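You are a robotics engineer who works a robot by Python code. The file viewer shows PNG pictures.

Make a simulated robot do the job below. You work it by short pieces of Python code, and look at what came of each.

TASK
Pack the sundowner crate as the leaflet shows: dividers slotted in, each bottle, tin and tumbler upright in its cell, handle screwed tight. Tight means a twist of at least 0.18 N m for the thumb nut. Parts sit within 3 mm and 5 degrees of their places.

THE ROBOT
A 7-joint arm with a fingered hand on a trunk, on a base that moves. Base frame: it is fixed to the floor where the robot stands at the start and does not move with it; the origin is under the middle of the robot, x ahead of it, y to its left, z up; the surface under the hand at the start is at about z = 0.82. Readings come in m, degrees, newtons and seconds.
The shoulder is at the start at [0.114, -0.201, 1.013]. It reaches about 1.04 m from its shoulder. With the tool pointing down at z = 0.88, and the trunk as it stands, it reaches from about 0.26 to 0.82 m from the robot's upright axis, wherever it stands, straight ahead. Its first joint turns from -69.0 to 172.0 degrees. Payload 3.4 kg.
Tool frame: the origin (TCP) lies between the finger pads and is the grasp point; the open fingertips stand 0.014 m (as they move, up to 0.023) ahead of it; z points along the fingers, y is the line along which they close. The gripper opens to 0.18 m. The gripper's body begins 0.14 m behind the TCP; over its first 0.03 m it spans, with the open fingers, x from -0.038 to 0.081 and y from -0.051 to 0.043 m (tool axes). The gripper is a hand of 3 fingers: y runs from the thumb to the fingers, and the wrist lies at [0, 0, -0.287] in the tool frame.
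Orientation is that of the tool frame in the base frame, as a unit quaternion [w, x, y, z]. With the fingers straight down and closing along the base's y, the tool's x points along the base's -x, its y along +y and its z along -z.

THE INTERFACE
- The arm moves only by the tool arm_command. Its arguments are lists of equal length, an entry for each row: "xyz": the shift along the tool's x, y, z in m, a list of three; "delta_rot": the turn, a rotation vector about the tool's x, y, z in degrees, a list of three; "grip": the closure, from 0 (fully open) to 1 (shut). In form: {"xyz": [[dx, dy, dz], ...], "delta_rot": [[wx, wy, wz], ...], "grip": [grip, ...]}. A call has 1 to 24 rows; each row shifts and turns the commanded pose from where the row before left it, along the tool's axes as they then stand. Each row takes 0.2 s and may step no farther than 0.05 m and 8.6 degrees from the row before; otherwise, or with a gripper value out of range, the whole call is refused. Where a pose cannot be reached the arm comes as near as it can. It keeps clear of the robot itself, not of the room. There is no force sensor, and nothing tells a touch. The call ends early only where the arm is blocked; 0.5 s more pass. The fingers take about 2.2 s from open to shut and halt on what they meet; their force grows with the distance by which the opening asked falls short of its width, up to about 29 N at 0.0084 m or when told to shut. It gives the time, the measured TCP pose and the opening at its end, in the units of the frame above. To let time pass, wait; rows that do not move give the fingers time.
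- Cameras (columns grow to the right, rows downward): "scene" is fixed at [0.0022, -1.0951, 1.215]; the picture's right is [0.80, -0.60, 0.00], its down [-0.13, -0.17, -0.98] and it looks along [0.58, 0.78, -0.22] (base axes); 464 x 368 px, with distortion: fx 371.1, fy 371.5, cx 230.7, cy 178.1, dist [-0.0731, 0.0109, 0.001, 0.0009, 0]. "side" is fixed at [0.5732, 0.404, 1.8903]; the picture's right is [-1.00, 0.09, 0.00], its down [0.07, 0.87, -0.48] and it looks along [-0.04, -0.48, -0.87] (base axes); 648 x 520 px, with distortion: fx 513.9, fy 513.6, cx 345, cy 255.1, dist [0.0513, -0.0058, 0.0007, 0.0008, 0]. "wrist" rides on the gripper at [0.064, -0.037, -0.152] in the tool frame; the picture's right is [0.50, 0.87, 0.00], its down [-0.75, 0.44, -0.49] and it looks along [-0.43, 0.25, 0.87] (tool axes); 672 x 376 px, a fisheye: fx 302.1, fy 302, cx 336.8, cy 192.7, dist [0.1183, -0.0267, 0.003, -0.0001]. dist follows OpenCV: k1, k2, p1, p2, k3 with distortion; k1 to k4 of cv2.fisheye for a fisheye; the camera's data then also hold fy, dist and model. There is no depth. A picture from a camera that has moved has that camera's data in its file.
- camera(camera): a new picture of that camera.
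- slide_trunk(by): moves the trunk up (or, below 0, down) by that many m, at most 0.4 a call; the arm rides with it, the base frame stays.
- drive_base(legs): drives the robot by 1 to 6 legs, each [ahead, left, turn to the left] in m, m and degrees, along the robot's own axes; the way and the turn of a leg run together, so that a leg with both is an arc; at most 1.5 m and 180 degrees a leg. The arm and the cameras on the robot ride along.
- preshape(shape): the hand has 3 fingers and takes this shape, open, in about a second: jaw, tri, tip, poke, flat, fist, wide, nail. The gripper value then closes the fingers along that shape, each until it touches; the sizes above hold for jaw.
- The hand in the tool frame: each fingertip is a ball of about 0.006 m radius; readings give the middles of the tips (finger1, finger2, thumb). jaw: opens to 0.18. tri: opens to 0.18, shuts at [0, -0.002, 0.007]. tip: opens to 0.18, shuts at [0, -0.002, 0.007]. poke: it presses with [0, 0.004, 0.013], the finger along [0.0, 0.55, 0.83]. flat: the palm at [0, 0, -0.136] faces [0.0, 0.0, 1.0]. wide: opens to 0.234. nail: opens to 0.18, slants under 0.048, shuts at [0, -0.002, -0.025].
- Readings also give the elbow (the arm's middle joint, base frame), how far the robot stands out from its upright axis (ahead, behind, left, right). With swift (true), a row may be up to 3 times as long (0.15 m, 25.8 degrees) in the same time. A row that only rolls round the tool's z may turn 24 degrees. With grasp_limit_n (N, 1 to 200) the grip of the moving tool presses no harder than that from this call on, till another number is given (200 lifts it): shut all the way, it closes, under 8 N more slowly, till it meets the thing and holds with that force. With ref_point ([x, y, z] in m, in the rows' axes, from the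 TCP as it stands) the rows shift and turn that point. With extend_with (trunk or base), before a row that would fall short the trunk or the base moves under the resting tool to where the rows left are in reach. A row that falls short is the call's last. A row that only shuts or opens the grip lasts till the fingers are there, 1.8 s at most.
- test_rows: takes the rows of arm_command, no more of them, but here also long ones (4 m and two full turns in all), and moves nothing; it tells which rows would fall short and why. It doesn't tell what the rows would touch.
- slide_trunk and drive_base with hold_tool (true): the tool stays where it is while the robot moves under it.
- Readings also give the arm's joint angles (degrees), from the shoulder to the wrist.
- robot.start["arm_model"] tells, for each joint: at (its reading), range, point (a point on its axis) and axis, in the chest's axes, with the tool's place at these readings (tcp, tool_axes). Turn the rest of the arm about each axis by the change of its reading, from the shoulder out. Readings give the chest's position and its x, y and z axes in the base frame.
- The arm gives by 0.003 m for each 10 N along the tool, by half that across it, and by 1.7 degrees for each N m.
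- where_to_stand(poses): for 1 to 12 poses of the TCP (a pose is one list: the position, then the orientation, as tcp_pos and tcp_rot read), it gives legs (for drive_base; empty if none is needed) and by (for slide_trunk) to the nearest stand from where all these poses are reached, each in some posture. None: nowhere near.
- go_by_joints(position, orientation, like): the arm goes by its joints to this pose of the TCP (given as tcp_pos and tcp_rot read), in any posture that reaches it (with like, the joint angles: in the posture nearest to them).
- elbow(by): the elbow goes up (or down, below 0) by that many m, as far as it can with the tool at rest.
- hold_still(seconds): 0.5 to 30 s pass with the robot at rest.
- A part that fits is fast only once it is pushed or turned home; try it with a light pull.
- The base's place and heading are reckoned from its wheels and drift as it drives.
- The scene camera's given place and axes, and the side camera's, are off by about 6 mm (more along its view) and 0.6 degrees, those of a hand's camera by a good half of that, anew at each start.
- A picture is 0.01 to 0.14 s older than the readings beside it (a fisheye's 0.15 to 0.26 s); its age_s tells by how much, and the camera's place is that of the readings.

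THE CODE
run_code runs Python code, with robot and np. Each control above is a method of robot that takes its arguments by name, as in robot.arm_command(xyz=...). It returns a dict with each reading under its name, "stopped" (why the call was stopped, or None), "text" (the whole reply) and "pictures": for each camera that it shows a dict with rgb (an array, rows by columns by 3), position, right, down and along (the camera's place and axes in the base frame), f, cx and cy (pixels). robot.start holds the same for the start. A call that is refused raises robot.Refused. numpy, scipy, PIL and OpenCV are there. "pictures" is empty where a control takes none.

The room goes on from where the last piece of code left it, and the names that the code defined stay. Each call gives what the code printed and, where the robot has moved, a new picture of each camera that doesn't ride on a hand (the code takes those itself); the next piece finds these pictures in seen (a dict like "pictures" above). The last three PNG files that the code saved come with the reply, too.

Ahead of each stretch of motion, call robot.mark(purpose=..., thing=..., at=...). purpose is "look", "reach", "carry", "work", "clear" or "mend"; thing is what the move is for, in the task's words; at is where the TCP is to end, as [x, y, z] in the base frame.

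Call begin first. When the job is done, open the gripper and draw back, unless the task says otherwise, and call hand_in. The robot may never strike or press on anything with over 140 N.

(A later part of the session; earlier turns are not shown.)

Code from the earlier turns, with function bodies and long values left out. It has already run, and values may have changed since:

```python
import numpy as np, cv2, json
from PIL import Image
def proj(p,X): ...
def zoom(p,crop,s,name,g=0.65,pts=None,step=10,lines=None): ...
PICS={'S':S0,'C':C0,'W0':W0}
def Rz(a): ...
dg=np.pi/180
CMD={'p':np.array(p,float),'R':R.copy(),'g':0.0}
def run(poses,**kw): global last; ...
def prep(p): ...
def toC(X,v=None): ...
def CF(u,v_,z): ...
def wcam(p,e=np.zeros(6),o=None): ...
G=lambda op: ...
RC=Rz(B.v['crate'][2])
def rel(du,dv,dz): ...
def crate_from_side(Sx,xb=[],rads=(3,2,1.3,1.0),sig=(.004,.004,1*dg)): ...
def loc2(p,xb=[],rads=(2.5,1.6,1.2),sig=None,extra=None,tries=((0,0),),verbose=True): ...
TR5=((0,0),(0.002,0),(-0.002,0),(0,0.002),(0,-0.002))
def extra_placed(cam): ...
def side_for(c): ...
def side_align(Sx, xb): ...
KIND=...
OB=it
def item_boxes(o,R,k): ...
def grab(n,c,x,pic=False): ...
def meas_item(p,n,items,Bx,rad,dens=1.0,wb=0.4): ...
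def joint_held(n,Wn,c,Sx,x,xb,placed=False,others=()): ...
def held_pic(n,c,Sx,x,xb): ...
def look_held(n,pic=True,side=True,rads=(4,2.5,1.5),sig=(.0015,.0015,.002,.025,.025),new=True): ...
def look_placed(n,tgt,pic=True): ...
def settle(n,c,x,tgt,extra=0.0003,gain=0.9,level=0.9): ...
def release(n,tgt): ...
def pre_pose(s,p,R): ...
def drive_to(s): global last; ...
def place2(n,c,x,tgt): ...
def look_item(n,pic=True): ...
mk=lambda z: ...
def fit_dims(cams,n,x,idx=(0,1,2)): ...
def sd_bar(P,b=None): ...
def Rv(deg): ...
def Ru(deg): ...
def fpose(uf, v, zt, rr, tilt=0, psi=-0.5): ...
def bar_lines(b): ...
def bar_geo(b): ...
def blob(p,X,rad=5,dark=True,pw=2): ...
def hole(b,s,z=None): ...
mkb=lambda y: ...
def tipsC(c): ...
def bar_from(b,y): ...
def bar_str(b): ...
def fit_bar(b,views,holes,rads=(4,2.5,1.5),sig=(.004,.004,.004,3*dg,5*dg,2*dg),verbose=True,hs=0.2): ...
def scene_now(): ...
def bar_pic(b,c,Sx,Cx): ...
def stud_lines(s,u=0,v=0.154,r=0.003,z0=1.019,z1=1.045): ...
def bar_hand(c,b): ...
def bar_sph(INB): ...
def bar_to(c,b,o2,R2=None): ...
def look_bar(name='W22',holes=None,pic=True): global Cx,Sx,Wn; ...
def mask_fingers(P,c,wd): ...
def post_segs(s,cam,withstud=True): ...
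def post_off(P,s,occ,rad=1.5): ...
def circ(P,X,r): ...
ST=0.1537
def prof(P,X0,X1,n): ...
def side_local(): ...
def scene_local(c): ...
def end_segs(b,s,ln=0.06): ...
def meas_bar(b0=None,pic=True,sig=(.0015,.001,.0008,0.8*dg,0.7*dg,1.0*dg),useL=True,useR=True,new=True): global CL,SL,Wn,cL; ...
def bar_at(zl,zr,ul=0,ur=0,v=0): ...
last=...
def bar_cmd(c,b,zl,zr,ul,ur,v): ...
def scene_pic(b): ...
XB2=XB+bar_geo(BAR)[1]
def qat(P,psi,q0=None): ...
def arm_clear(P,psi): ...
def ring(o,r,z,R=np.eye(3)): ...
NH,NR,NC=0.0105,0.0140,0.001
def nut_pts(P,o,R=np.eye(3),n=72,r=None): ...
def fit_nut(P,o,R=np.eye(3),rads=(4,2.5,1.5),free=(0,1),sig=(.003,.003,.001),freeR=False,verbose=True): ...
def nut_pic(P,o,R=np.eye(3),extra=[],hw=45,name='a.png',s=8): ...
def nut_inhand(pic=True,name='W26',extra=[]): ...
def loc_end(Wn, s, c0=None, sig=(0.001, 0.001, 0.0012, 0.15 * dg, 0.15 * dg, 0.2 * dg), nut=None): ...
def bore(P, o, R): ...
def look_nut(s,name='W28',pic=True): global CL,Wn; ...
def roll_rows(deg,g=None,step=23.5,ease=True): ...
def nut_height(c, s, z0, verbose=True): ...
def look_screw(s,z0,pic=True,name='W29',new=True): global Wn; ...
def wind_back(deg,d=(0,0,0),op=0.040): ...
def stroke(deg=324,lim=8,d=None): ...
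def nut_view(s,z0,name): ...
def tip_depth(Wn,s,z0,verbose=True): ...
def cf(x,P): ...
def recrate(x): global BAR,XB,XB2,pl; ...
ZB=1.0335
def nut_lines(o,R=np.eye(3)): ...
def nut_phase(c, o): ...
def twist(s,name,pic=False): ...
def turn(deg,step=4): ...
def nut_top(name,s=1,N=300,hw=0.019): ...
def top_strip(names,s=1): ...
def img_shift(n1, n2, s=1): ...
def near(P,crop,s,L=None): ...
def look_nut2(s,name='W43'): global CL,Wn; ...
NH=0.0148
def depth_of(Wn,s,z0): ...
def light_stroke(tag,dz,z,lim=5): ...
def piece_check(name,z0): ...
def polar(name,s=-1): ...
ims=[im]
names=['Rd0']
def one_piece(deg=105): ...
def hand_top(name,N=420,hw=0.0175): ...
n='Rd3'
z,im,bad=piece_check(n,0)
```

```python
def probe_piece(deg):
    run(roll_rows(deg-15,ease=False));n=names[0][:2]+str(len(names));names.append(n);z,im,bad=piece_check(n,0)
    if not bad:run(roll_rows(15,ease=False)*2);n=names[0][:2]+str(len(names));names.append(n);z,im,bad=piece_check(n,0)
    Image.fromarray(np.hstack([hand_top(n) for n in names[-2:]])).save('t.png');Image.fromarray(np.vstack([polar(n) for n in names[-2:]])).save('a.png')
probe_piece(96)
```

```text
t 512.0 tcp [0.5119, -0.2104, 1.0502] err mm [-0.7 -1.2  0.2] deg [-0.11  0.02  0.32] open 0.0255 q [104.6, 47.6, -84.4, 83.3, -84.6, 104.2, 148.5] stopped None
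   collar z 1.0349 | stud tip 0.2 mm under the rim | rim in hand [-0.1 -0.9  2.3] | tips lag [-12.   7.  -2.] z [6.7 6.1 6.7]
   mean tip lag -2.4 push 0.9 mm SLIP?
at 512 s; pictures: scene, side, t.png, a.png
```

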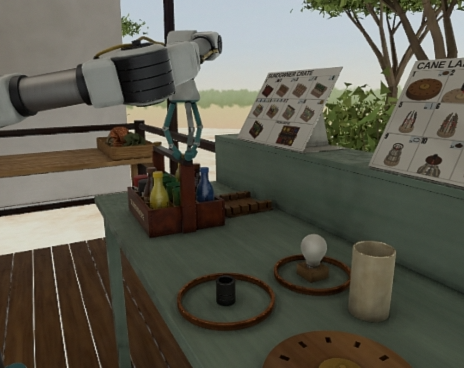

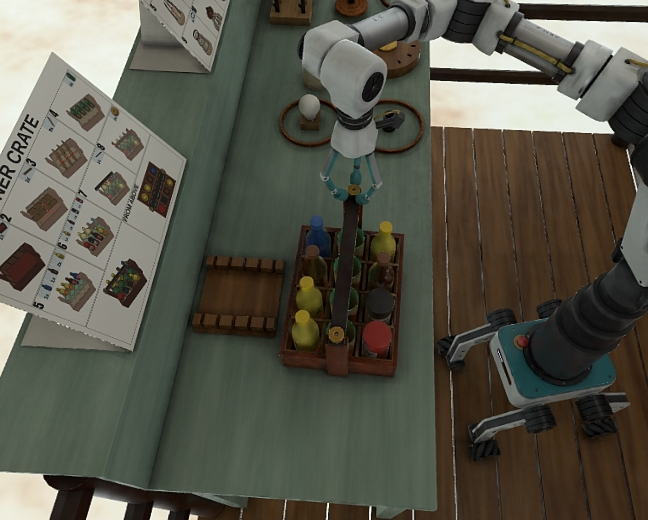

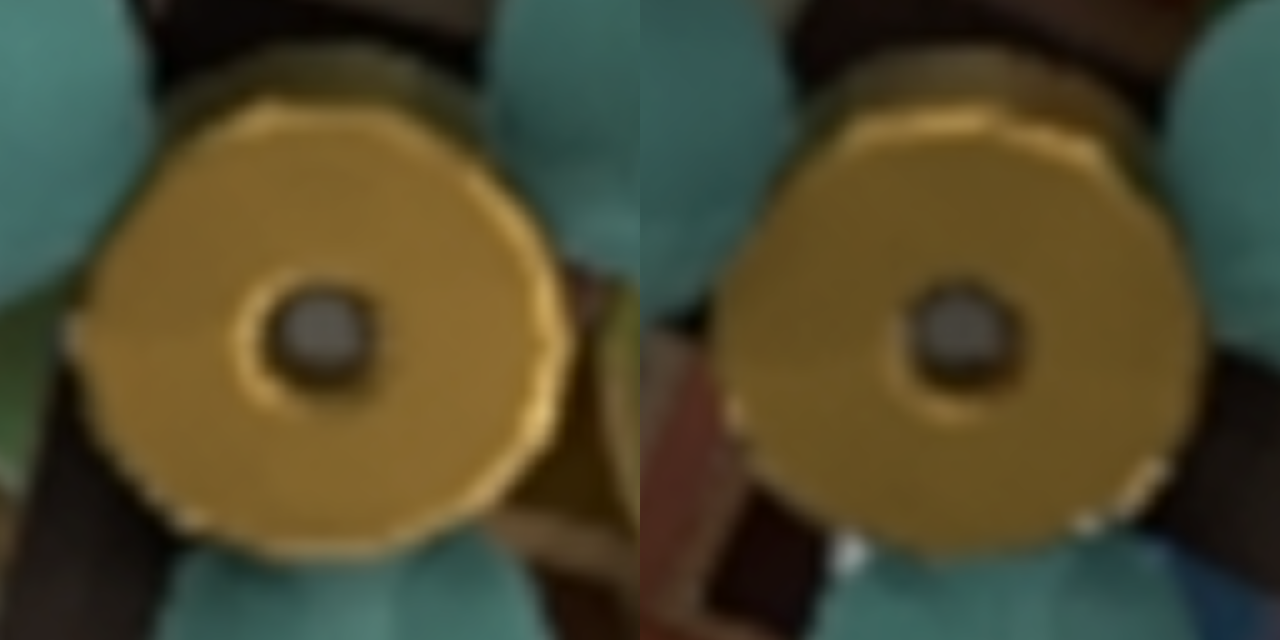

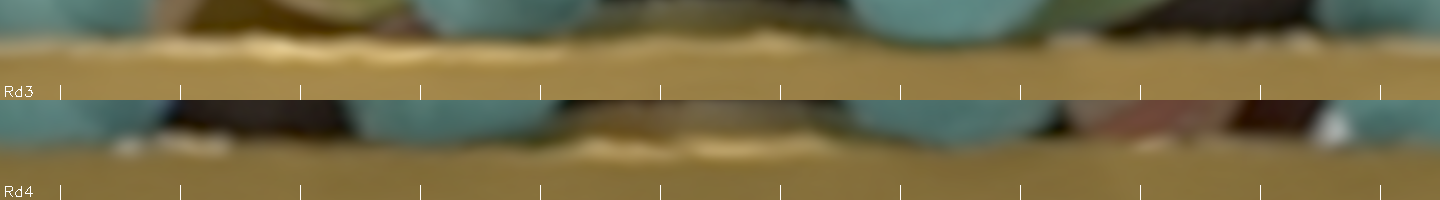

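```python
ps=wind_back(66,d=(0,0,0),op=0.038);R1=ps[-1][1];ps+=[(ps[-1][0],R1@Rz(3*dg),ps[-1][2])]*3
run(ps);c,o,im0=twist(-1,'U0');on=fit_nut(c,CF(0,-ST,ZB+0.0005),freeR=True);print('nut - tcp',(RC.T@(on-c['tcp'])*1e3).round(1),'loc e',(RC.T@c['e'][:3]*1e3).round(1))
```

```text
t 514.6 tcp [0.5125, -0.2108, 1.0522] err mm [-0.1 -1.6  2.2] deg [-0.21 -0.09  0.13] open 0.0393 q [103.0, 47.5, -81.8, 83.4, -86.0, 105.5, 85.7] stopped None
hand lag 0.21 deg | hand -137.34 | nut phase 18.0 (amp 0.04 mm) z 1.0356 | nut in hand [ 0.8  1.4 15.4] | tips lag [ 2. -4.  2.] mean -0.0, z [7.5 7.5 6.8] | q7 85.7 open 0.0393
nut [ 0.     -0.1528  1.034 ] r 0.0139 n 58 rms 0.38
nut - tcp [ -1.5   0.8 -16.9] loc e [ 0.7 -0.7 -0.4]
at 515 s; pictures: scene, side, a.png
```

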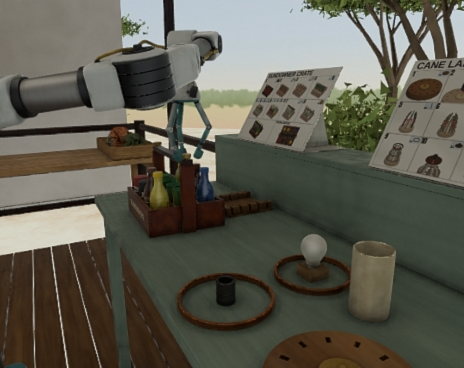

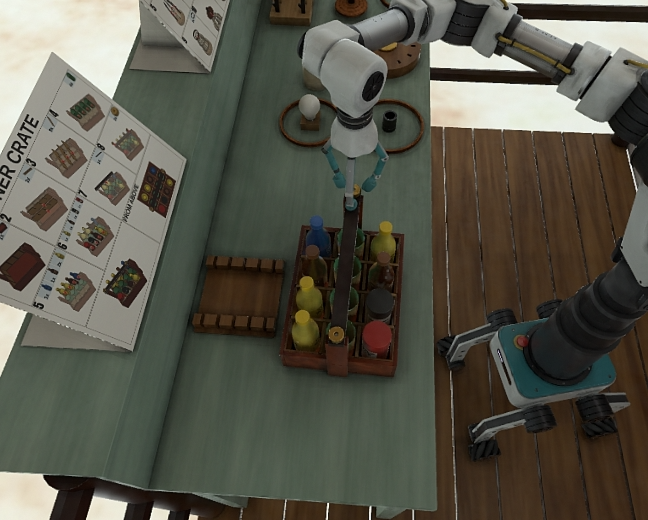

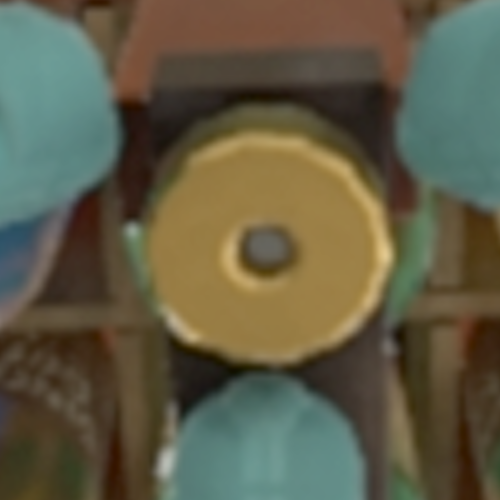

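```python
p1=rel(-0.0014,0.0003,-0.0005);run([(p1,CMD['R'],G(0.031)),(p1,CMD['R'],1.0),(p1,CMD['R'],1.0)],grasp_limit_n=22)
ims=[];c,o,im=twist(-1,'U1');ims.append(im);q0=last['joint angles'][6];tot=0;UN=['U0','U1'];e0=np.array(last['tcp_pos'])-CMD['p']
def tighten(nmax):
    global tot,c,o
    for i in range(nmax):
        turn(6,3);tot+=6;UN.append('U%d'%len(UN));c,o,im=twist(-1,UN[-1]);ims.append(im);ql=q0+tot-last['joint angles'][6];print('   q7 lag',round(ql,2))
        if ql>0.75 or np.hypot(*(c['R'].T@(o-c['tcp']))[:2])>0.002 or np.hypot(*(np.array(last['tcp_pos'])-CMD['p']-e0)[:2])>0.003:break
    Image.fromarray(np.hstack([cv2.resize(a,(360,360),interpolation=cv2.INTER_AREA) for a in ims[-4:]])).save('b.png');top_strip(UN[-5:],-1)
tighten(3)
```

```text
t 516.2 tcp [0.5117, -0.2108, 1.0506] err mm [ 0.4 -2.2  1.1] deg [-0.26  0.01  0.08] open 0.0223 q [102.9, 47.6, -81.8, 83.7, -86.0, 105.4, 86.1] stopped None
hand lag -0.10 deg | hand -137.03 | nut phase 20.5 (amp 0.13 mm) z 1.0342 | nut in hand [-0.3  0.6 15.5] | tips lag [6. 2. 1.] mean 2.7, z [7.1 6.8 6.6] | q7 86.1 open 0.0223
t 517.7 tcp [0.512, -0.2107, 1.0504] err mm [ 0.7 -2.1  0.9] deg [-0.08  0.21  0.17] open 0.0228 q [102.8, 47.5, -81.8, 83.5, -85.8, 105.5, 91.9] stopped None
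hand lag 0.04 deg | hand -131.17 | nut phase 24.2 (amp 0.02 mm) z 1.0340 | nut in hand [-0.2  0.4 15.6] | tips lag [ 8.  6. -3.] mean 3.9, z [7.1 7.  6.3] | q7 91.9 open 0.0228
   q7 lag 0.2
t 519.1 tcp [0.5119, -0.2108, 1.0503] err mm [ 0.6 -2.2  0.8] deg [-0.11 -0.03  0.48] open 0.023 q [104.8, 47.7, -83.9, 83.7, -84.8, 104.8, 97.7] stopped None
hand lag 0.37 deg | hand -125.50 | nut phase 5.4 (amp 0.09 mm) z 1.0360 | nut in hand [ 0.1  0.5 14.6] | tips lag [8. 5. 0.] mean 4.5, z [7.1 7.  5.7] | q7 97.7 open 0.0230
   q7 lag 0.4
t 520.0 tcp [0.5115, -0.2107, 1.0504] err mm [ 0.2 -2.1  0.9] deg [-0.2   0.3   0.27] open 0.023 q [104.7, 47.6, -83.8, 83.6, -84.6, 104.9, 103.8] stopped None
hand lag 0.84 deg | hand -119.97 | nut phase 22.8 (amp 0.04 mm) z 1.0384 | nut in hand [-0.4  0.4 15.1] | tips lag [ 6.  0. -4.] mean 0.8, z [7.5 6.4 5.4] | q7 103.8 open 0.0230
   q7 lag 0.3
at 520 s; pictures: scene, side, b.png, a.png
```

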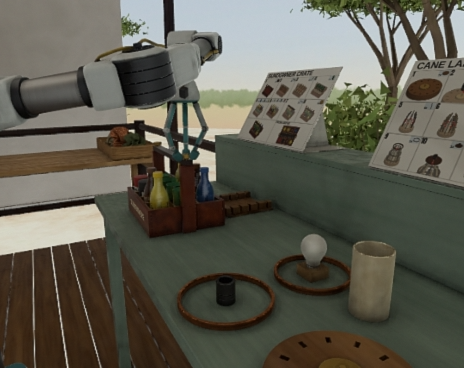

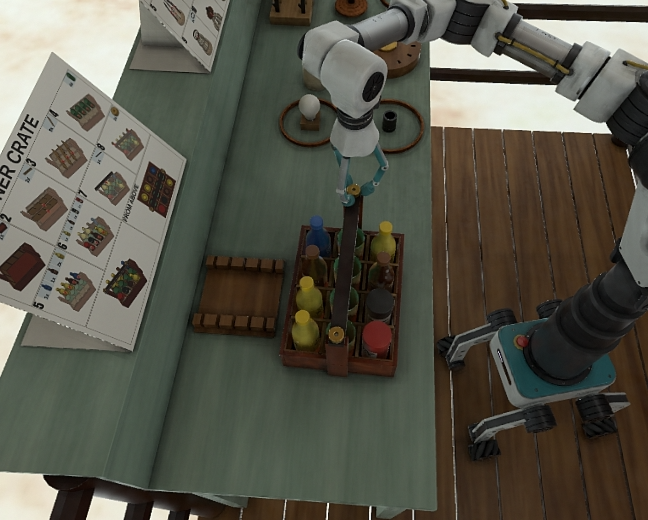

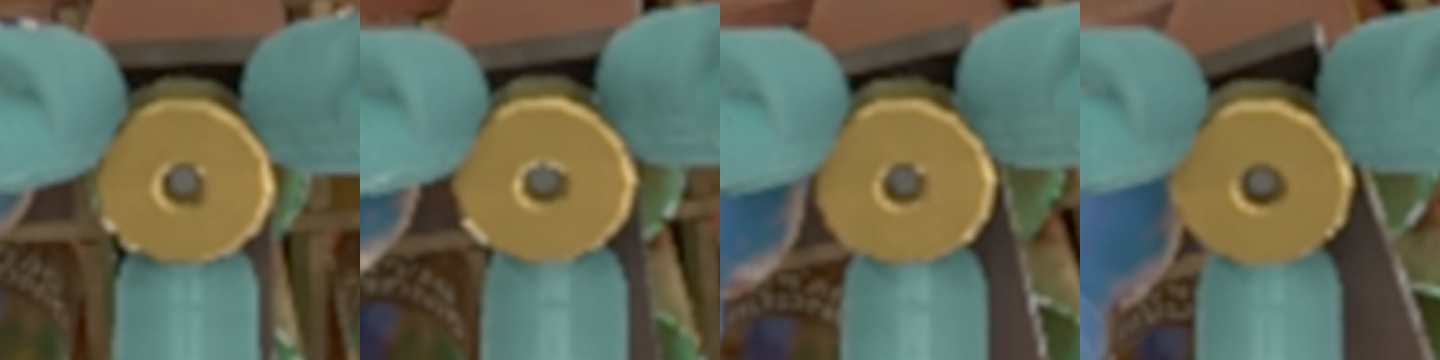

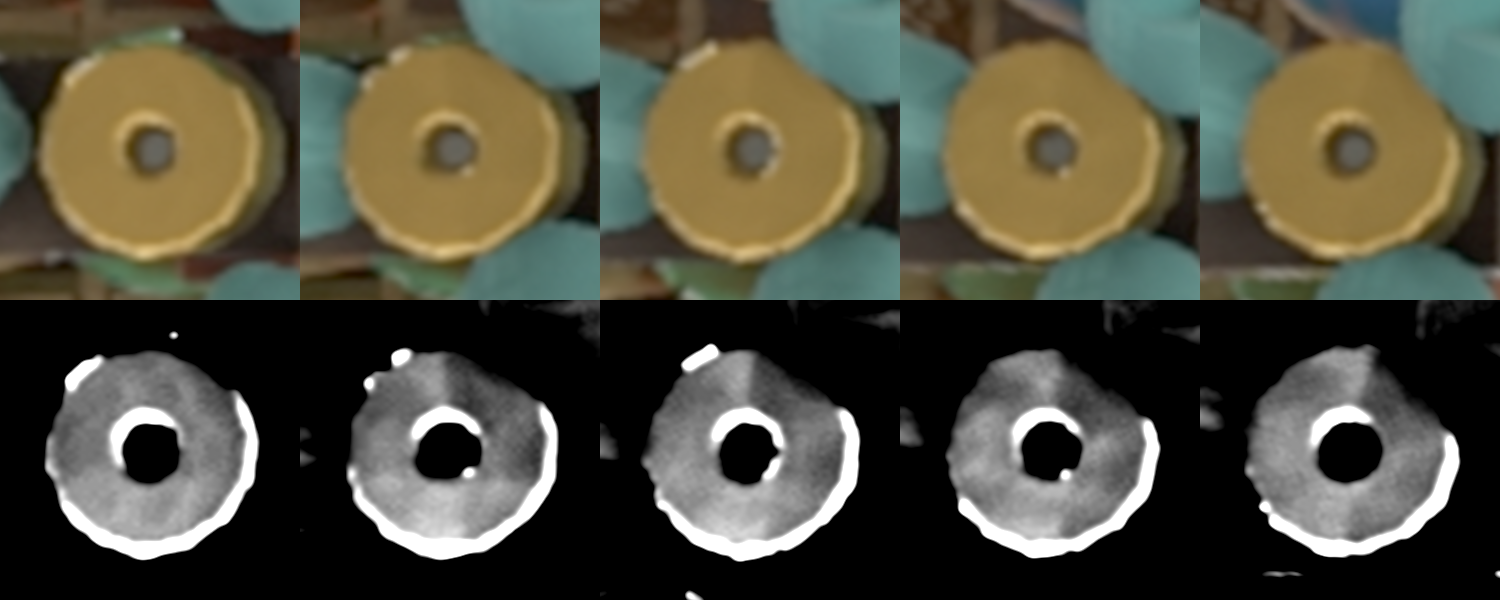

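```python
for n in('W26','W29','W30','W31','W32','T1','T2','T3','T4','T6','T7','T8','T9','Ra0','Rd0','Rd4','U1','U2','U3','U4'):
    W_=PICS[n];tp=W_['tips'];print(n,'radii',(np.hypot(tp[:,0],tp[:,1])*1e3).round(1),'mean %.1f'%(np.hypot(tp[:,0],tp[:,1]).mean()*1e3),'z',(tp[:,2]*1e3).round(1),'tcp z',round(W_['tcp'][2],4))
print(last['text'])
Image.fromarray(np.hstack([zoom(prep(wcam(PICS[n])),(215,90,455,290),2.2,'a.png',step=0) for n in('T1','T6','U1')])).save('a.png')
```

```text
W26 radii [16.8 17.8 18.4] mean 17.7 z [6.4 6.6 5.4] tcp z 0.8364
W29 radii [17.9 16.6 18.8] mean 17.8 z [6.7 5.1 6.6] tcp z 1.0555
W30 radii [17.2 17.8 18. ] mean 17.7 z [7.2 7.3 6.9] tcp z 1.0562
W31 radii [16.  16.2 18.2] mean 16.8 z [7.1 6.5 7.2] tcp z 1.053
W32 radii [18.  17.1 13.9] mean 16.3 z [6.3 7.1 5.7] tcp z 1.0511
T1 radii [16.3 16.3 18.3] mean 16.9 z [7.1 6.8 6.7] tcp z 1.0491
T2 radii [16.7 16.8 18.3] mean 17.3 z [7.1 6.5 6.7] tcp z 1.0487
T3 radii [17.5 15.5 18.3] mean 17.1 z [7.3 5.3 6.7] tcp z 1.05
T4 radii [18.2 14.6 17.5] mean 16.8 z [7.4 5.8 6. ] tcp z 1.0488
T6 radii [16.  16.1 17.5] mean 16.5 z [4.9 6.  5.3] tcp z 1.0487
T7 radii [16.1 15.  17.5] mean 16.2 z [5.1 6.2 5.3] tcp z 1.0492
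T8 radii [16.1 15.8 17.4] mean 16.5 z [5.1 5.9 4.8] tcp z 1.0493
T9 radii [15.4 15.6 17.4] mean 16.1 z [3.8 5.4 4.8] tcp z 1.0486
Ra0 radii [16.3 17.8 19.2] mean 17.8 z [6.2 6.1 6.8] tcp z 1.0545
Rd0 radii [17.2 17.7 18.6] mean 17.8 z [7.2 6.2 7.7] tcp z 1.0504
Rd4 radii [17.  16.9 19.6] mean 17.8 z [6.7 6.1 6.7] tcp z 1.0512
U1 radii [16.5 16.1 17.4] mean 16.7 z [7.1 6.8 6.6] tcp z 1.0508
U2 radii [16.3 15.6 17.6] mean 16.5 z [7.1 7.  6.3] tcp z 1.0499
U3 radii [16.3 15.6 16.7] mean 16.2 z [7.1 7.  5.7] tcp z 1.0504
U4 radii [16.4 16.2 17.1] mean 16.6 z [7.5 6.4 5.4] tcp z 1.0508
time: 520.0
tcp_pos: [0.5115, -0.2107, 1.0504]
tcp_rot: [-0.003, -0.253, 0.967, -0.001]
opening: 0.023
shape: jaw
fingertips: [[0.0147, 0.0073, 0.0075], [-0.0139, 0.0084, 0.0064], [0.0007, -0.0171, 0.0054]]
joint angles: [104.7, 47.6, -83.8, 83.6, -84.6, 104.9, 103.8]
elbow: [0.2798, -0.4643, 1.2492]
joints allow a turn about the tool's z of: [70.0, -270.0]
trunk travel left (down, up): [-0.304, 0.238]
robot x, y, heading: [-0.0865, -0.0411, 6.1]
stands out: [0.67, 0.277, 0.263, 0.546]
chest position: [-0.0604, -0.0411, 1.1934]
chest axes: [[0.9913, 0.1078, -0.0757], [-0.1077, 0.9942, 0.0055], [0.0758, 0.0027, 0.9971]]
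at 520 s; pictures: a.png
```

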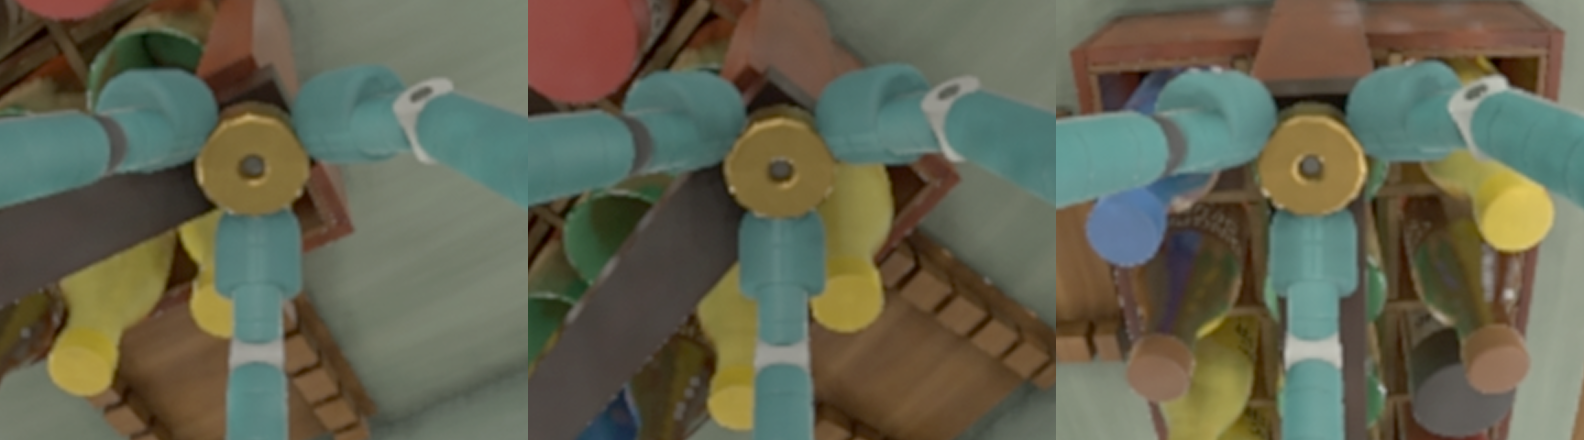

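```python
tighten(2)
```

```text
t 520.9 tcp [0.5113, -0.2108, 1.0505] err mm [-0.  -2.2  1. ] deg [-0.25  0.07  0.38] open 0.023 q [104.8, 47.5, -83.9, 83.7, -84.7, 105.0, 109.8] stopped None
hand lag 0.82 deg | hand -113.95 | nut phase 26.2 (amp 0.08 mm) z 1.0360 | nut in hand [-0.8  0.6 15.4] | tips lag [ 2.  1. -5.] mean -0.9, z [7.2 6.4 5.4] | q7 109.8 open 0.0230
   q7 lag 0.3
t 522.3 tcp [0.5115, -0.2149, 1.0517] err mm [ 0.2 -6.3  2.2] deg [-0.18 -0.37 -0.26] open 0.0107 q [105.0, 47.7, -83.8, 83.9, -85.0, 104.7, 116.5] stopped None
hand lag -0.06 deg | hand -107.07 | nut phase 19.0 (amp 0.04 mm) z 1.0356 | nut in hand [ 0.9  6.1 16.4] | tips lag [-161. -102.    3.] mean -86.5, z [-4.2  0.4  4.7] | q7 116.5 open 0.0107
   q7 lag -0.4
at 522 s; pictures: scene, side, b.png, a.png
```

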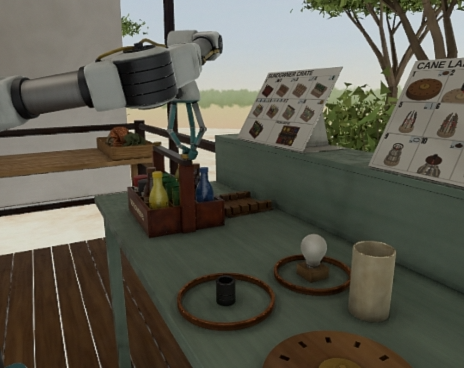

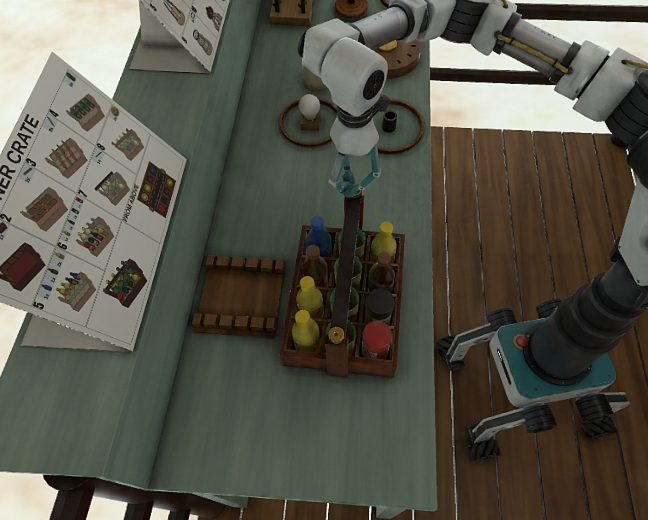

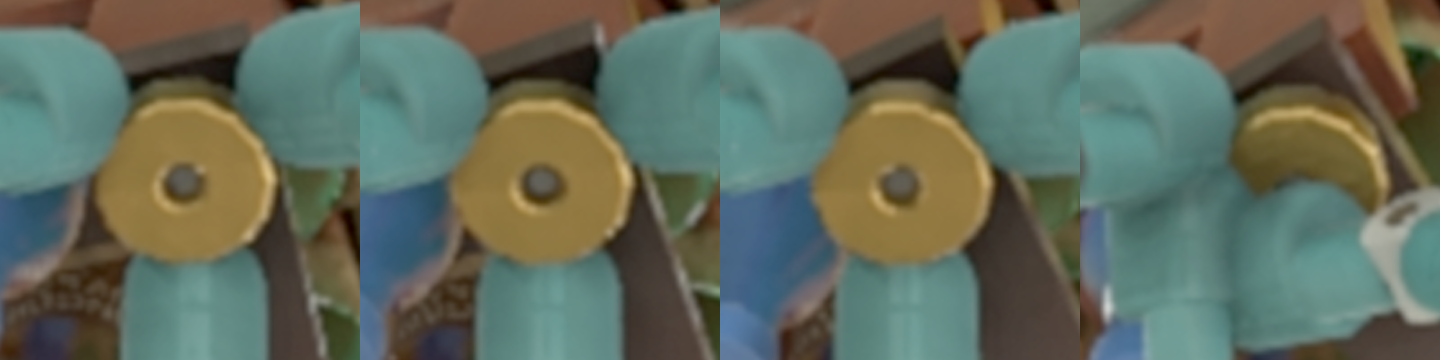

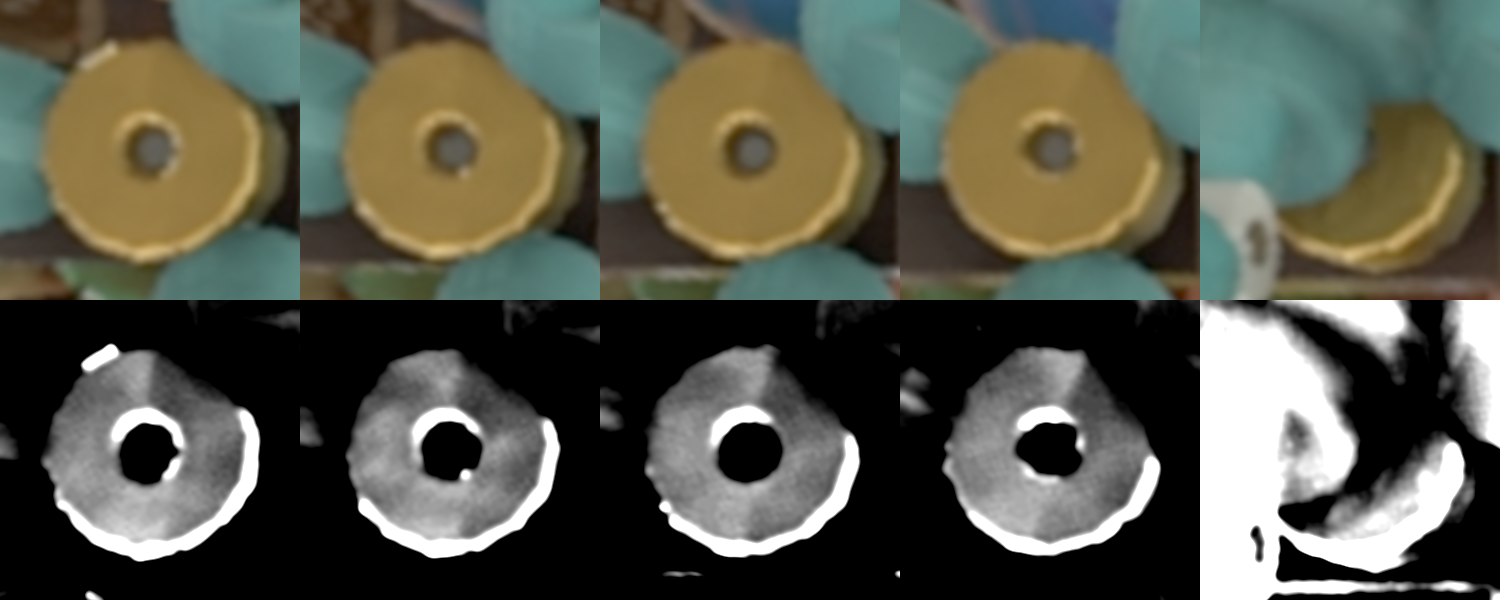

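```python
print(last['fingertips'])
robot.mark(purpose='mend',thing='thumb nut',at=[round(float(x),4) for x in CMD['p']])
run([(CMD['p'],CMD['R'],G(0.040))]*2)
c,o,im=twist(-1,'V0')
print(last['fingertips'],c['tcp'],toC(c['tcp']),toC(o))
Image.fromarray(np.clip(PICS['V0']['rgb'],0,255).astype(np.uint8)).resize((1344,752),Image.LANCZOS).save('b.png')
```

```text
[[-0.018, 0.0025, -0.0042], [-0.005, -0.0122, 0.0004], [-0.0001, -0.0114, 0.0047]]
t 524.0 tcp [0.5108, -0.2092, 1.0519] err mm [-0.5 -0.6  2.4] deg [-0.24  0.08 -0.03] open 0.0401 q [104.9, 47.6, -83.9, 83.7, -84.7, 104.9, 116.3] stopped None
hand lag -0.01 deg | hand -107.12 | nut phase 12.5 (amp 0.03 mm) z 1.0357 | nut in hand [ 0.7  0.3 15.9] | tips lag [ 1. -1.  3.] mean 1.1, z [8.7 7.5 7.1] | q7 116.3 open 0.0401
[[0.026, 0.0143, 0.0087], [-0.0229, 0.0134, 0.0075], [-0.0008, -0.0269, 0.0071]] [ 0.5095 -0.2116  1.0516] [ 0.0005 -0.1534  1.0516] [-0.0002 -0.1536  1.0357]
at 524 s; pictures: scene, side, a.png, b.png
```

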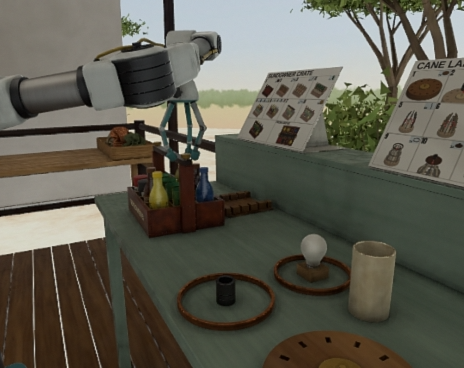

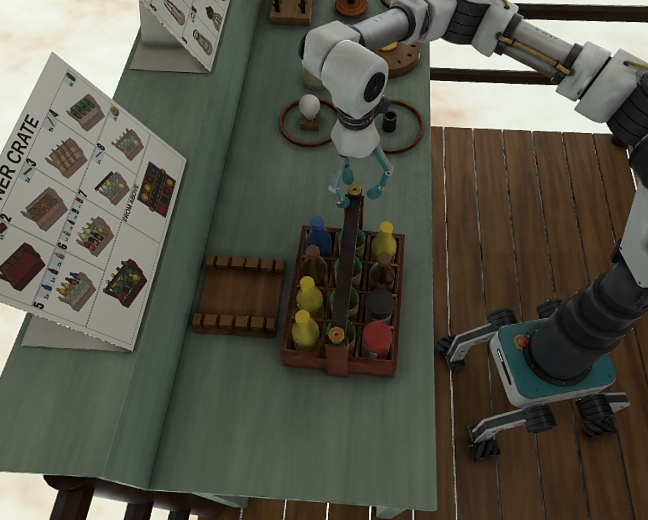

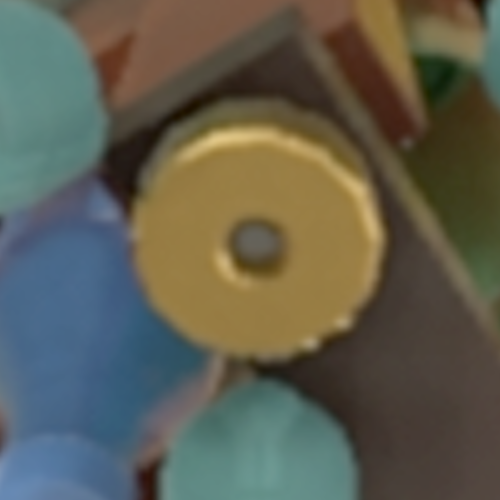

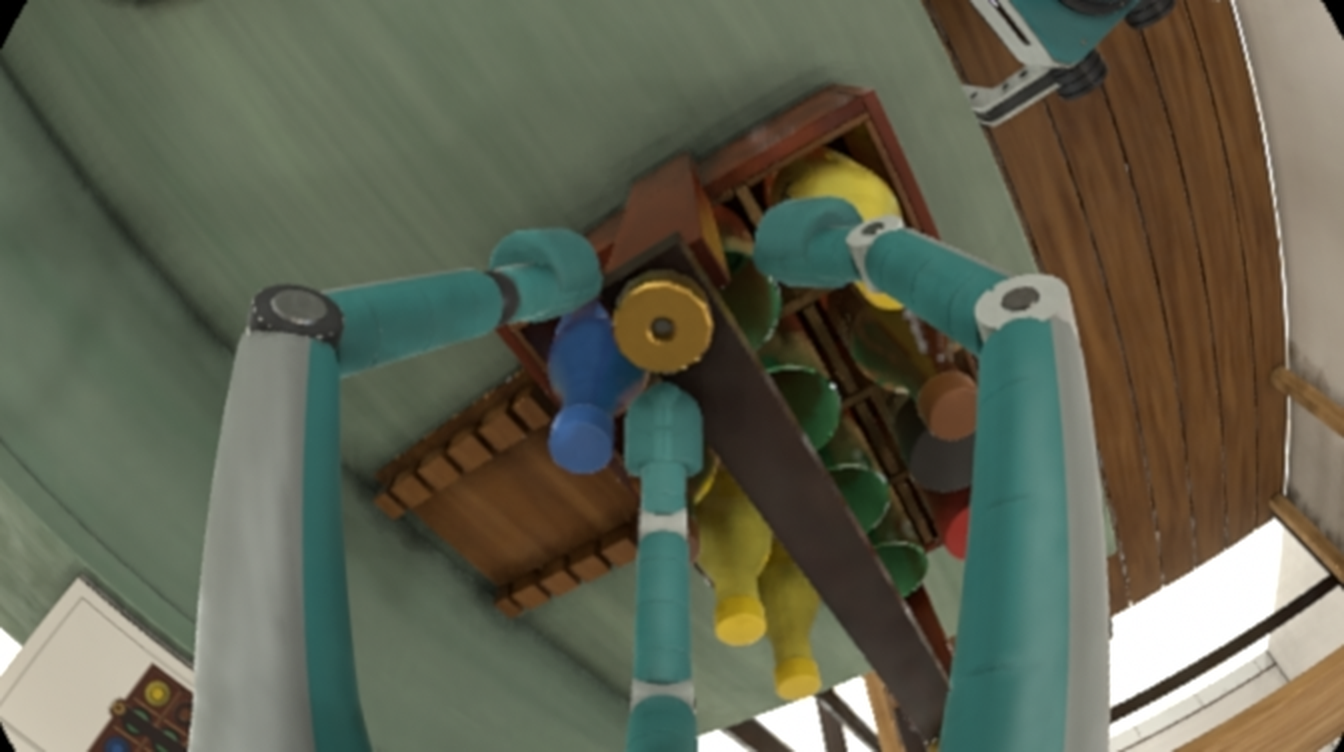

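```python
ks=list(PICS.keys());print(len(ks),ks[-70:])
Sx=side_align(side_for(c),sum([item_boxes(OB[m][:3],RC,KIND[m]) for m in OB],[]));x=crate_from_side(Sx)
print(NC,NH,NR,ZB)
```

```text
81 ['W9', 'W10', 'W11', 'W12', 'W13', 'W14', 'W15', 'W16', 'W17', 'W18', 'W20', 'W21', 'W22', 'Wt', 'W23', 'W24', 'W25', 'W26', 'W27', 'W28', 'W30', 'W29', 'W31', 'W32', 'W33', 'W34', 'W35', 'W36', 'T0', 'T1', 'T2', 'T3', 'T4', 'T5', 'T6', 'T7', 'T8', 'T9', 'T10', 'W40', 'W41', 'W42', 'W43', 'R0', 'R1', 'Ra0', 'Ra1', 'Ra2', 'Ra3', 'Rb0', 'Rb1', 'Rb2', 'Rb3', 'Rc0', 'Rc1', 'Rc2', 'Rc3', 'Rd0', 'Rd1', 'Rd2', 'Rd3', 'Rd4', 'U0', 'U1', 'U2', 'U3', 'U4', 'U5', 'U6', 'V0']
side nudge mm [ 0.8 -0.9] 0.26 432
side: n 568 rms 0.35 crate shift u,v mm [ 0.02 -0.11] yaw 0.0
0.001 0.0148 0.014 1.0335
at 524 s; pictures: none, as the robot has not moved
```

```python
def hz(n,s):
    Wn=PICS[n];c_=loc2(Wn,XB2,tries=TR5,extra=extra_placed,verbose=False,sig=(.002,.002,.002,.35*dg,.35*dg,1.0*dg));z,o_=nut_height(c_,s,ZB,verbose=False)
    hd=-np.arctan2(c_['R'][1,1],c_['R'][0,1])/dg
    print(n,'z %.4f'%z,'tcp z %.4f'%c_['tcp'][2],'nut in hand',(c_['R'].T@(o_-c_['tcp'])*1e3).round(1),'hand %.1f'%hd,'tips',(c_['tips']*1e3).round(1).tolist())
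    return c_
cs={}
for n in ['W35','W36','T0','T2','T4','T6','T7','T8','T9','T10']: cs[n]=hz(n,1)
for n in ['R0','R1','Ra0','Ra3','Rb0','Rb3','Rc0','Rc3','Rd0','Rd1','Rd2','Rd3','Rd4','U0','U1','U2','U3','U4','U5','V0']: cs[n]=hz(n,-1)
```

```text
W35 z 1.0334 tcp z 1.0828 nut in hand [-5.4 21.8 49.4] hand -63.5 tips [[22.0, 12.6, 6.7], [-22.6, 13.0, 7.1], [-0.1, -27.1, 6.8]]
W36 z 1.0336 tcp z 1.0666 nut in hand [ 1.2  0.9 33. ] hand -24.8 tips [[22.0, 12.6, 6.7], [-22.6, 13.0, 7.1], [-0.1, -27.1, 6.8]]
T0 z 1.0347 tcp z 1.0501 nut in hand [-0.7 -1.3 15.4] hand -23.0 tips [[22.0, 12.6, 6.7], [-22.6, 13.0, 7.1], [-0.1, -27.1, 6.8]]
T2 z 1.0345 tcp z 1.0492 nut in hand [ 0.3 -0.2 14.7] hand -14.9 tips [[15.3, 6.8, 7.1], [-13.6, 9.9, 6.5], [0.0, -18.3, 6.7]]
T4 z 1.0353 tcp z 1.0500 nut in hand [ 0.8  0.6 14.7] hand 0.5 tips [[16.8, 7.0, 7.4], [-12.4, 7.7, 5.8], [-0.9, -17.5, 6.0]]
T6 z 1.0354 tcp z 1.0511 nut in hand [-1.4  0.1 15.7] hand 1.2 tips [[13.7, 8.2, 4.9], [-14.0, 7.9, 6.0], [-0.2, -17.5, 5.3]]
T7 z 1.0358 tcp z 1.0492 nut in hand [-0.4 -0.8 13.4] hand 6.8 tips [[14.9, 6.2, 5.1], [-12.6, 8.1, 6.2], [-0.2, -17.5, 5.3]]
T8 z 1.0359 tcp z 1.0501 nut in hand [-0.8 -0.6 14.3] hand 12.7 tips [[14.9, 6.2, 5.1], [-12.8, 9.3, 5.9], [0.2, -17.4, 4.8]]
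T9 z 1.0375 tcp z 1.0509 nut in hand [-0.8 -0.5 13.4] hand 18.7 tips [[14.7, 4.7, 3.8], [-12.0, 9.9, 5.4], [0.2, -17.4, 4.8]]
T10 z 1.0348 tcp z 1.0500 nut in hand [-0.9 -0.8 15.2] hand 19.1 tips [[24.0, 13.4, 7.1], [-23.2, 13.9, 6.9], [0.7, -27.2, 7.2]]
R0 z 1.0377 tcp z 1.0551 nut in hand [-0.5  0.2 17.4] hand -19.0 tips [[15.8, 7.5, 5.8], [-15.3, 7.5, 5.9], [-0.2, -18.7, 5.8]]
R1 z 1.0371 tcp z 1.0543 nut in hand [-0.7  0.2 17.2] hand -60.1 tips [[13.5, 8.0, 6.6], [-15.3, 7.5, 5.9], [-0.2, -18.7, 5.8]]
Ra0 z 1.0367 tcp z 1.0525 nut in hand [-0.2  0.  15.8] hand -20.0 tips [[14.4, 7.6, 6.2], [-15.5, 8.8, 6.1], [0.5, -19.2, 6.8]]
Ra3 z 1.0364 tcp z 1.0536 nut in hand [-1.6  0.7 17.2] hand -59.0 tips [[15.0, 9.0, 6.6], [-14.5, 7.8, 6.2], [0.2, -18.7, 7.7]]
Rb0 z 1.0360 tcp z 1.0516 nut in hand [-0.7  0.4 15.6] hand -20.1 tips [[15.1, 9.0, 6.1], [-15.7, 8.7, 6.4], [-0.3, -18.8, 6.4]]
Rb3 z 1.0399 tcp z 1.0524 nut in hand [ 0.5  0.1 12.5] hand -60.4 tips [[14.8, 9.2, 6.0], [-15.7, 8.8, 6.8], [-0.3, -17.7, 6.6]]
Rc0 z 1.0348 tcp z 1.0506 nut in hand [-0.4  0.7 15.8] hand -20.1 tips [[15.5, 8.8, 6.7], [-14.9, 9.1, 7.3], [0.4, -18.6, 6.8]]
Rc3 z 1.0354 tcp z 1.0508 nut in hand [-0.9  0.3 15.4] hand -60.4 tips [[15.5, 8.8, 6.7], [-16.0, 8.0, 5.4], [-0.6, -18.6, 6.3]]
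Rd0 z 1.0339 tcp z 1.0492 nut in hand [-0.5  0.  15.3] hand -20.0 tips [[15.2, 8.0, 7.2], [-15.1, 9.2, 6.2], [-0.6, -18.6, 7.7]]
Rd1 z 1.0347 tcp z 1.0503 nut in hand [-0.9  0.5 15.6] hand 83.5 tips [[15.5, 8.8, 6.5], [-15.6, 9.5, 7.4], [-0.6, -18.6, 7.7]]
Rd2 z 1.0339 tcp z 1.0466 nut in hand [ 0.5  0.1 12.7] hand -170.4 tips [[15.5, 8.8, 6.5], [-14.5, 9.7, 7.0], [0.1, -17.3, 7.1]]
Rd3 z 1.0350 tcp z 1.0505 nut in hand [-0.7  0.9 15.4] hand -155.7 tips [[14.6, 7.9, 6.4], [-15.1, 9.8, 5.9], [0.1, -17.3, 7.1]]
Rd4 z 1.0349 tcp z 1.0510 nut in hand [-0.1 -0.8 16.1] hand -75.3 tips [[12.9, 11.0, 6.7], [-13.9, 9.6, 6.1], [0.5, -19.6, 6.7]]
U0 z 1.0356 tcp z 1.0509 nut in hand [ 0.8  1.4 15.4] hand -137.3 tips [[22.2, 12.7, 7.5], [-21.8, 12.4, 7.5], [0.0, -24.8, 6.8]]
U1 z 1.0342 tcp z 1.0497 nut in hand [-0.3  0.6 15.5] hand -137.0 tips [[14.7, 7.4, 7.1], [-13.5, 8.8, 6.8], [-0.5, -17.4, 6.6]]
U2 z 1.0340 tcp z 1.0496 nut in hand [-0.2  0.4 15.6] hand -131.2 tips [[15.0, 6.5, 7.1], [-12.5, 9.4, 7.0], [0.6, -17.6, 6.3]]
U3 z 1.0360 tcp z 1.0506 nut in hand [ 0.1  0.5 14.6] hand -125.5 tips [[15.0, 6.5, 7.1], [-12.5, 9.4, 7.0], [0.0, -16.7, 5.7]]
U4 z 1.0384 tcp z 1.0535 nut in hand [-0.4  0.4 15.1] hand -120.0 tips [[14.7, 7.3, 7.5], [-13.9, 8.4, 6.4], [0.7, -17.1, 5.4]]
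U5 z 1.0360 tcp z 1.0514 nut in hand [-0.8  0.6 15.4] hand -113.9 tips [[13.4, 8.3, 7.2], [-13.9, 8.4, 6.4], [0.7, -17.1, 5.4]]
V0 z 1.0357 tcp z 1.0516 nut in hand [ 0.7  0.3 15.9] hand -107.1 tips [[26.0, 14.3, 8.7], [-22.9, 13.4, 7.5], [-0.8, -26.9, 7.1]]
at 524 s; pictures: none, as the robot has not moved
```

```python
R=CMD['R'].copy();p1=CMD['p']+R@np.array([0.0005,-0.0006,0]);p1[2]=1.0468
robot.mark(purpose='work',thing='thumb nut',at=[round(float(x),4) for x in p1])
run([(p1,R,G(0.040)),(p1,R,G(0.036))])
qf=last['joint angles'][6];c,o,im=twist(-1,'V1');print(toC(c['tcp']))
```

```text
t 525.5 tcp [0.5101, -0.2114, 1.0498] err mm [-0.9 -2.   3. ] deg [-0.23 -0.03 -0.03] open 0.0347 q [104.6, 47.9, -83.9, 83.9, -84.8, 104.6, 116.2] stopped None
hand lag -0.05 deg | hand -107.08 | nut phase 7.1 (amp 0.08 mm) z 1.0354 | nut in hand [ 0.1  1.6 14.6] | tips lag [ 3. -3. -1.] mean -0.4, z [8.7 7.4 7.1] | q7 116.2 open 0.0347
[ 0.0007 -0.155   1.05  ]
at 526 s; pictures: scene, side, a.png
```

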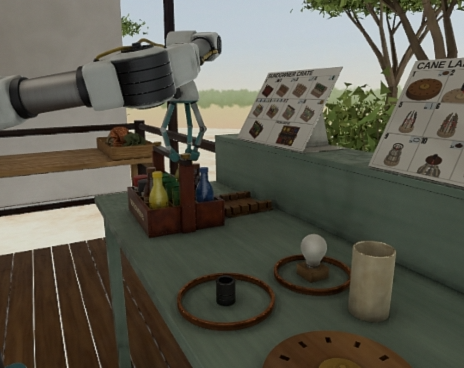

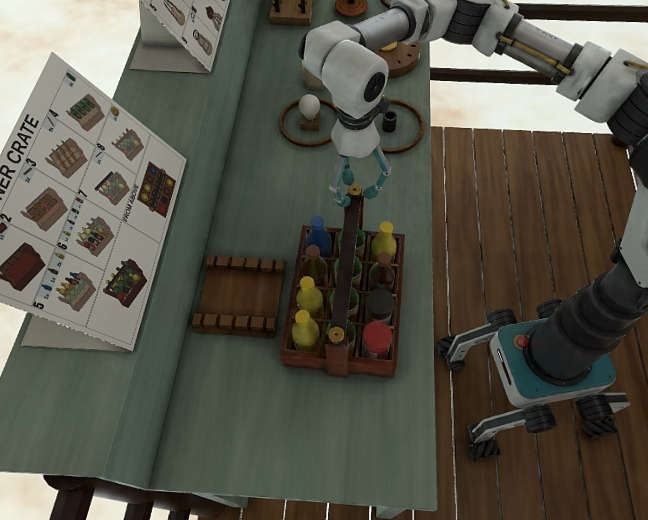

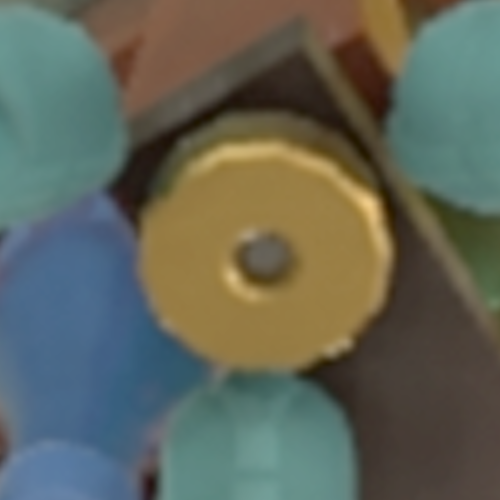

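```python
R=CMD['R'].copy();p1=CMD['p']+R@np.array([0.0003,0.0014,0])
run([(p1,R,G(0.031)),(p1,R,1.0),(p1,R,1.0)],grasp_limit_n=22)
c,o,im=twist(-1,'V2');print(last['fingertips'])
q0=last['joint angles'][6];tot=0;e0=np.array(last['tcp_pos'])-CMD['p'];UN=['V2'];ims=[im]
def tighten(nmax,st=5):
    global tot,c,o
    for i in range(nmax):
        turn(st,2.5);tot+=st;UN.append('V%d'%(len(UN)+2));c,o,im=twist(-1,UN[-1]);ims.append(im);ql=q0+tot-last['joint angles'][6];print('   q7 lag',round(ql,2),last['fingertips'])
        if ql>0.65 or np.hypot(*(c['R'].T@(o-c['tcp']))[:2])>0.002 or np.hypot(*(np.array(last['tcp_pos'])-CMD['p']-e0)[:2])>0.003:break
    Image.fromarray(np.hstack([cv2.resize(a,(360,360),interpolation=cv2.INTER_AREA) for a in ims[-4:]])).save('b.png');top_strip(UN[-5:],-1)
tighten(1)
```

```text
t 526.5 tcp [0.5087, -0.2107, 1.0484] err mm [-1.6 -2.6  1.6] deg [-0.24  0.08 -0.03] open 0.03 q [104.5, 47.8, -83.9, 84.0, -84.8, 104.6, 116.5] stopped None
hand lag -0.05 deg | hand -107.08 | nut phase 22.6 (amp 0.04 mm) z 1.0357 | nut in hand [-0.4  0.5 13.2] | tips lag [ 1. -2. -3.] mean -1.5, z [5.5 5.4 5.8] | q7 116.5 open 0.0300
[[0.0144, 0.0088, 0.0055], [-0.0145, 0.0081, 0.0054], [0.0007, -0.0175, 0.0058]]
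t 528.4 tcp [0.5091, -0.2104, 1.0483] err mm [-1.2 -2.3  1.5] deg [-0.14  0.22  0.12] open 0.0298 q [104.5, 47.7, -83.9, 83.9, -84.7, 104.6, 121.3] stopped None
hand lag 0.21 deg | hand -102.34 | nut phase 23.6 (amp 0.02 mm) z 1.0415 | nut in hand [ 2.5 -1.5  6.8] | tips lag [-6.  4.  6.] mean 1.5, z [5.8 4.5 5.8] | q7 121.3 open 0.0298
   q7 lag 0.2 [[0.015, 0.0076, 0.0058], [-0.013, 0.009, 0.0045], [0.0007, -0.0175, 0.0058]]
at 528 s; pictures: scene, side, b.png, a.png
```

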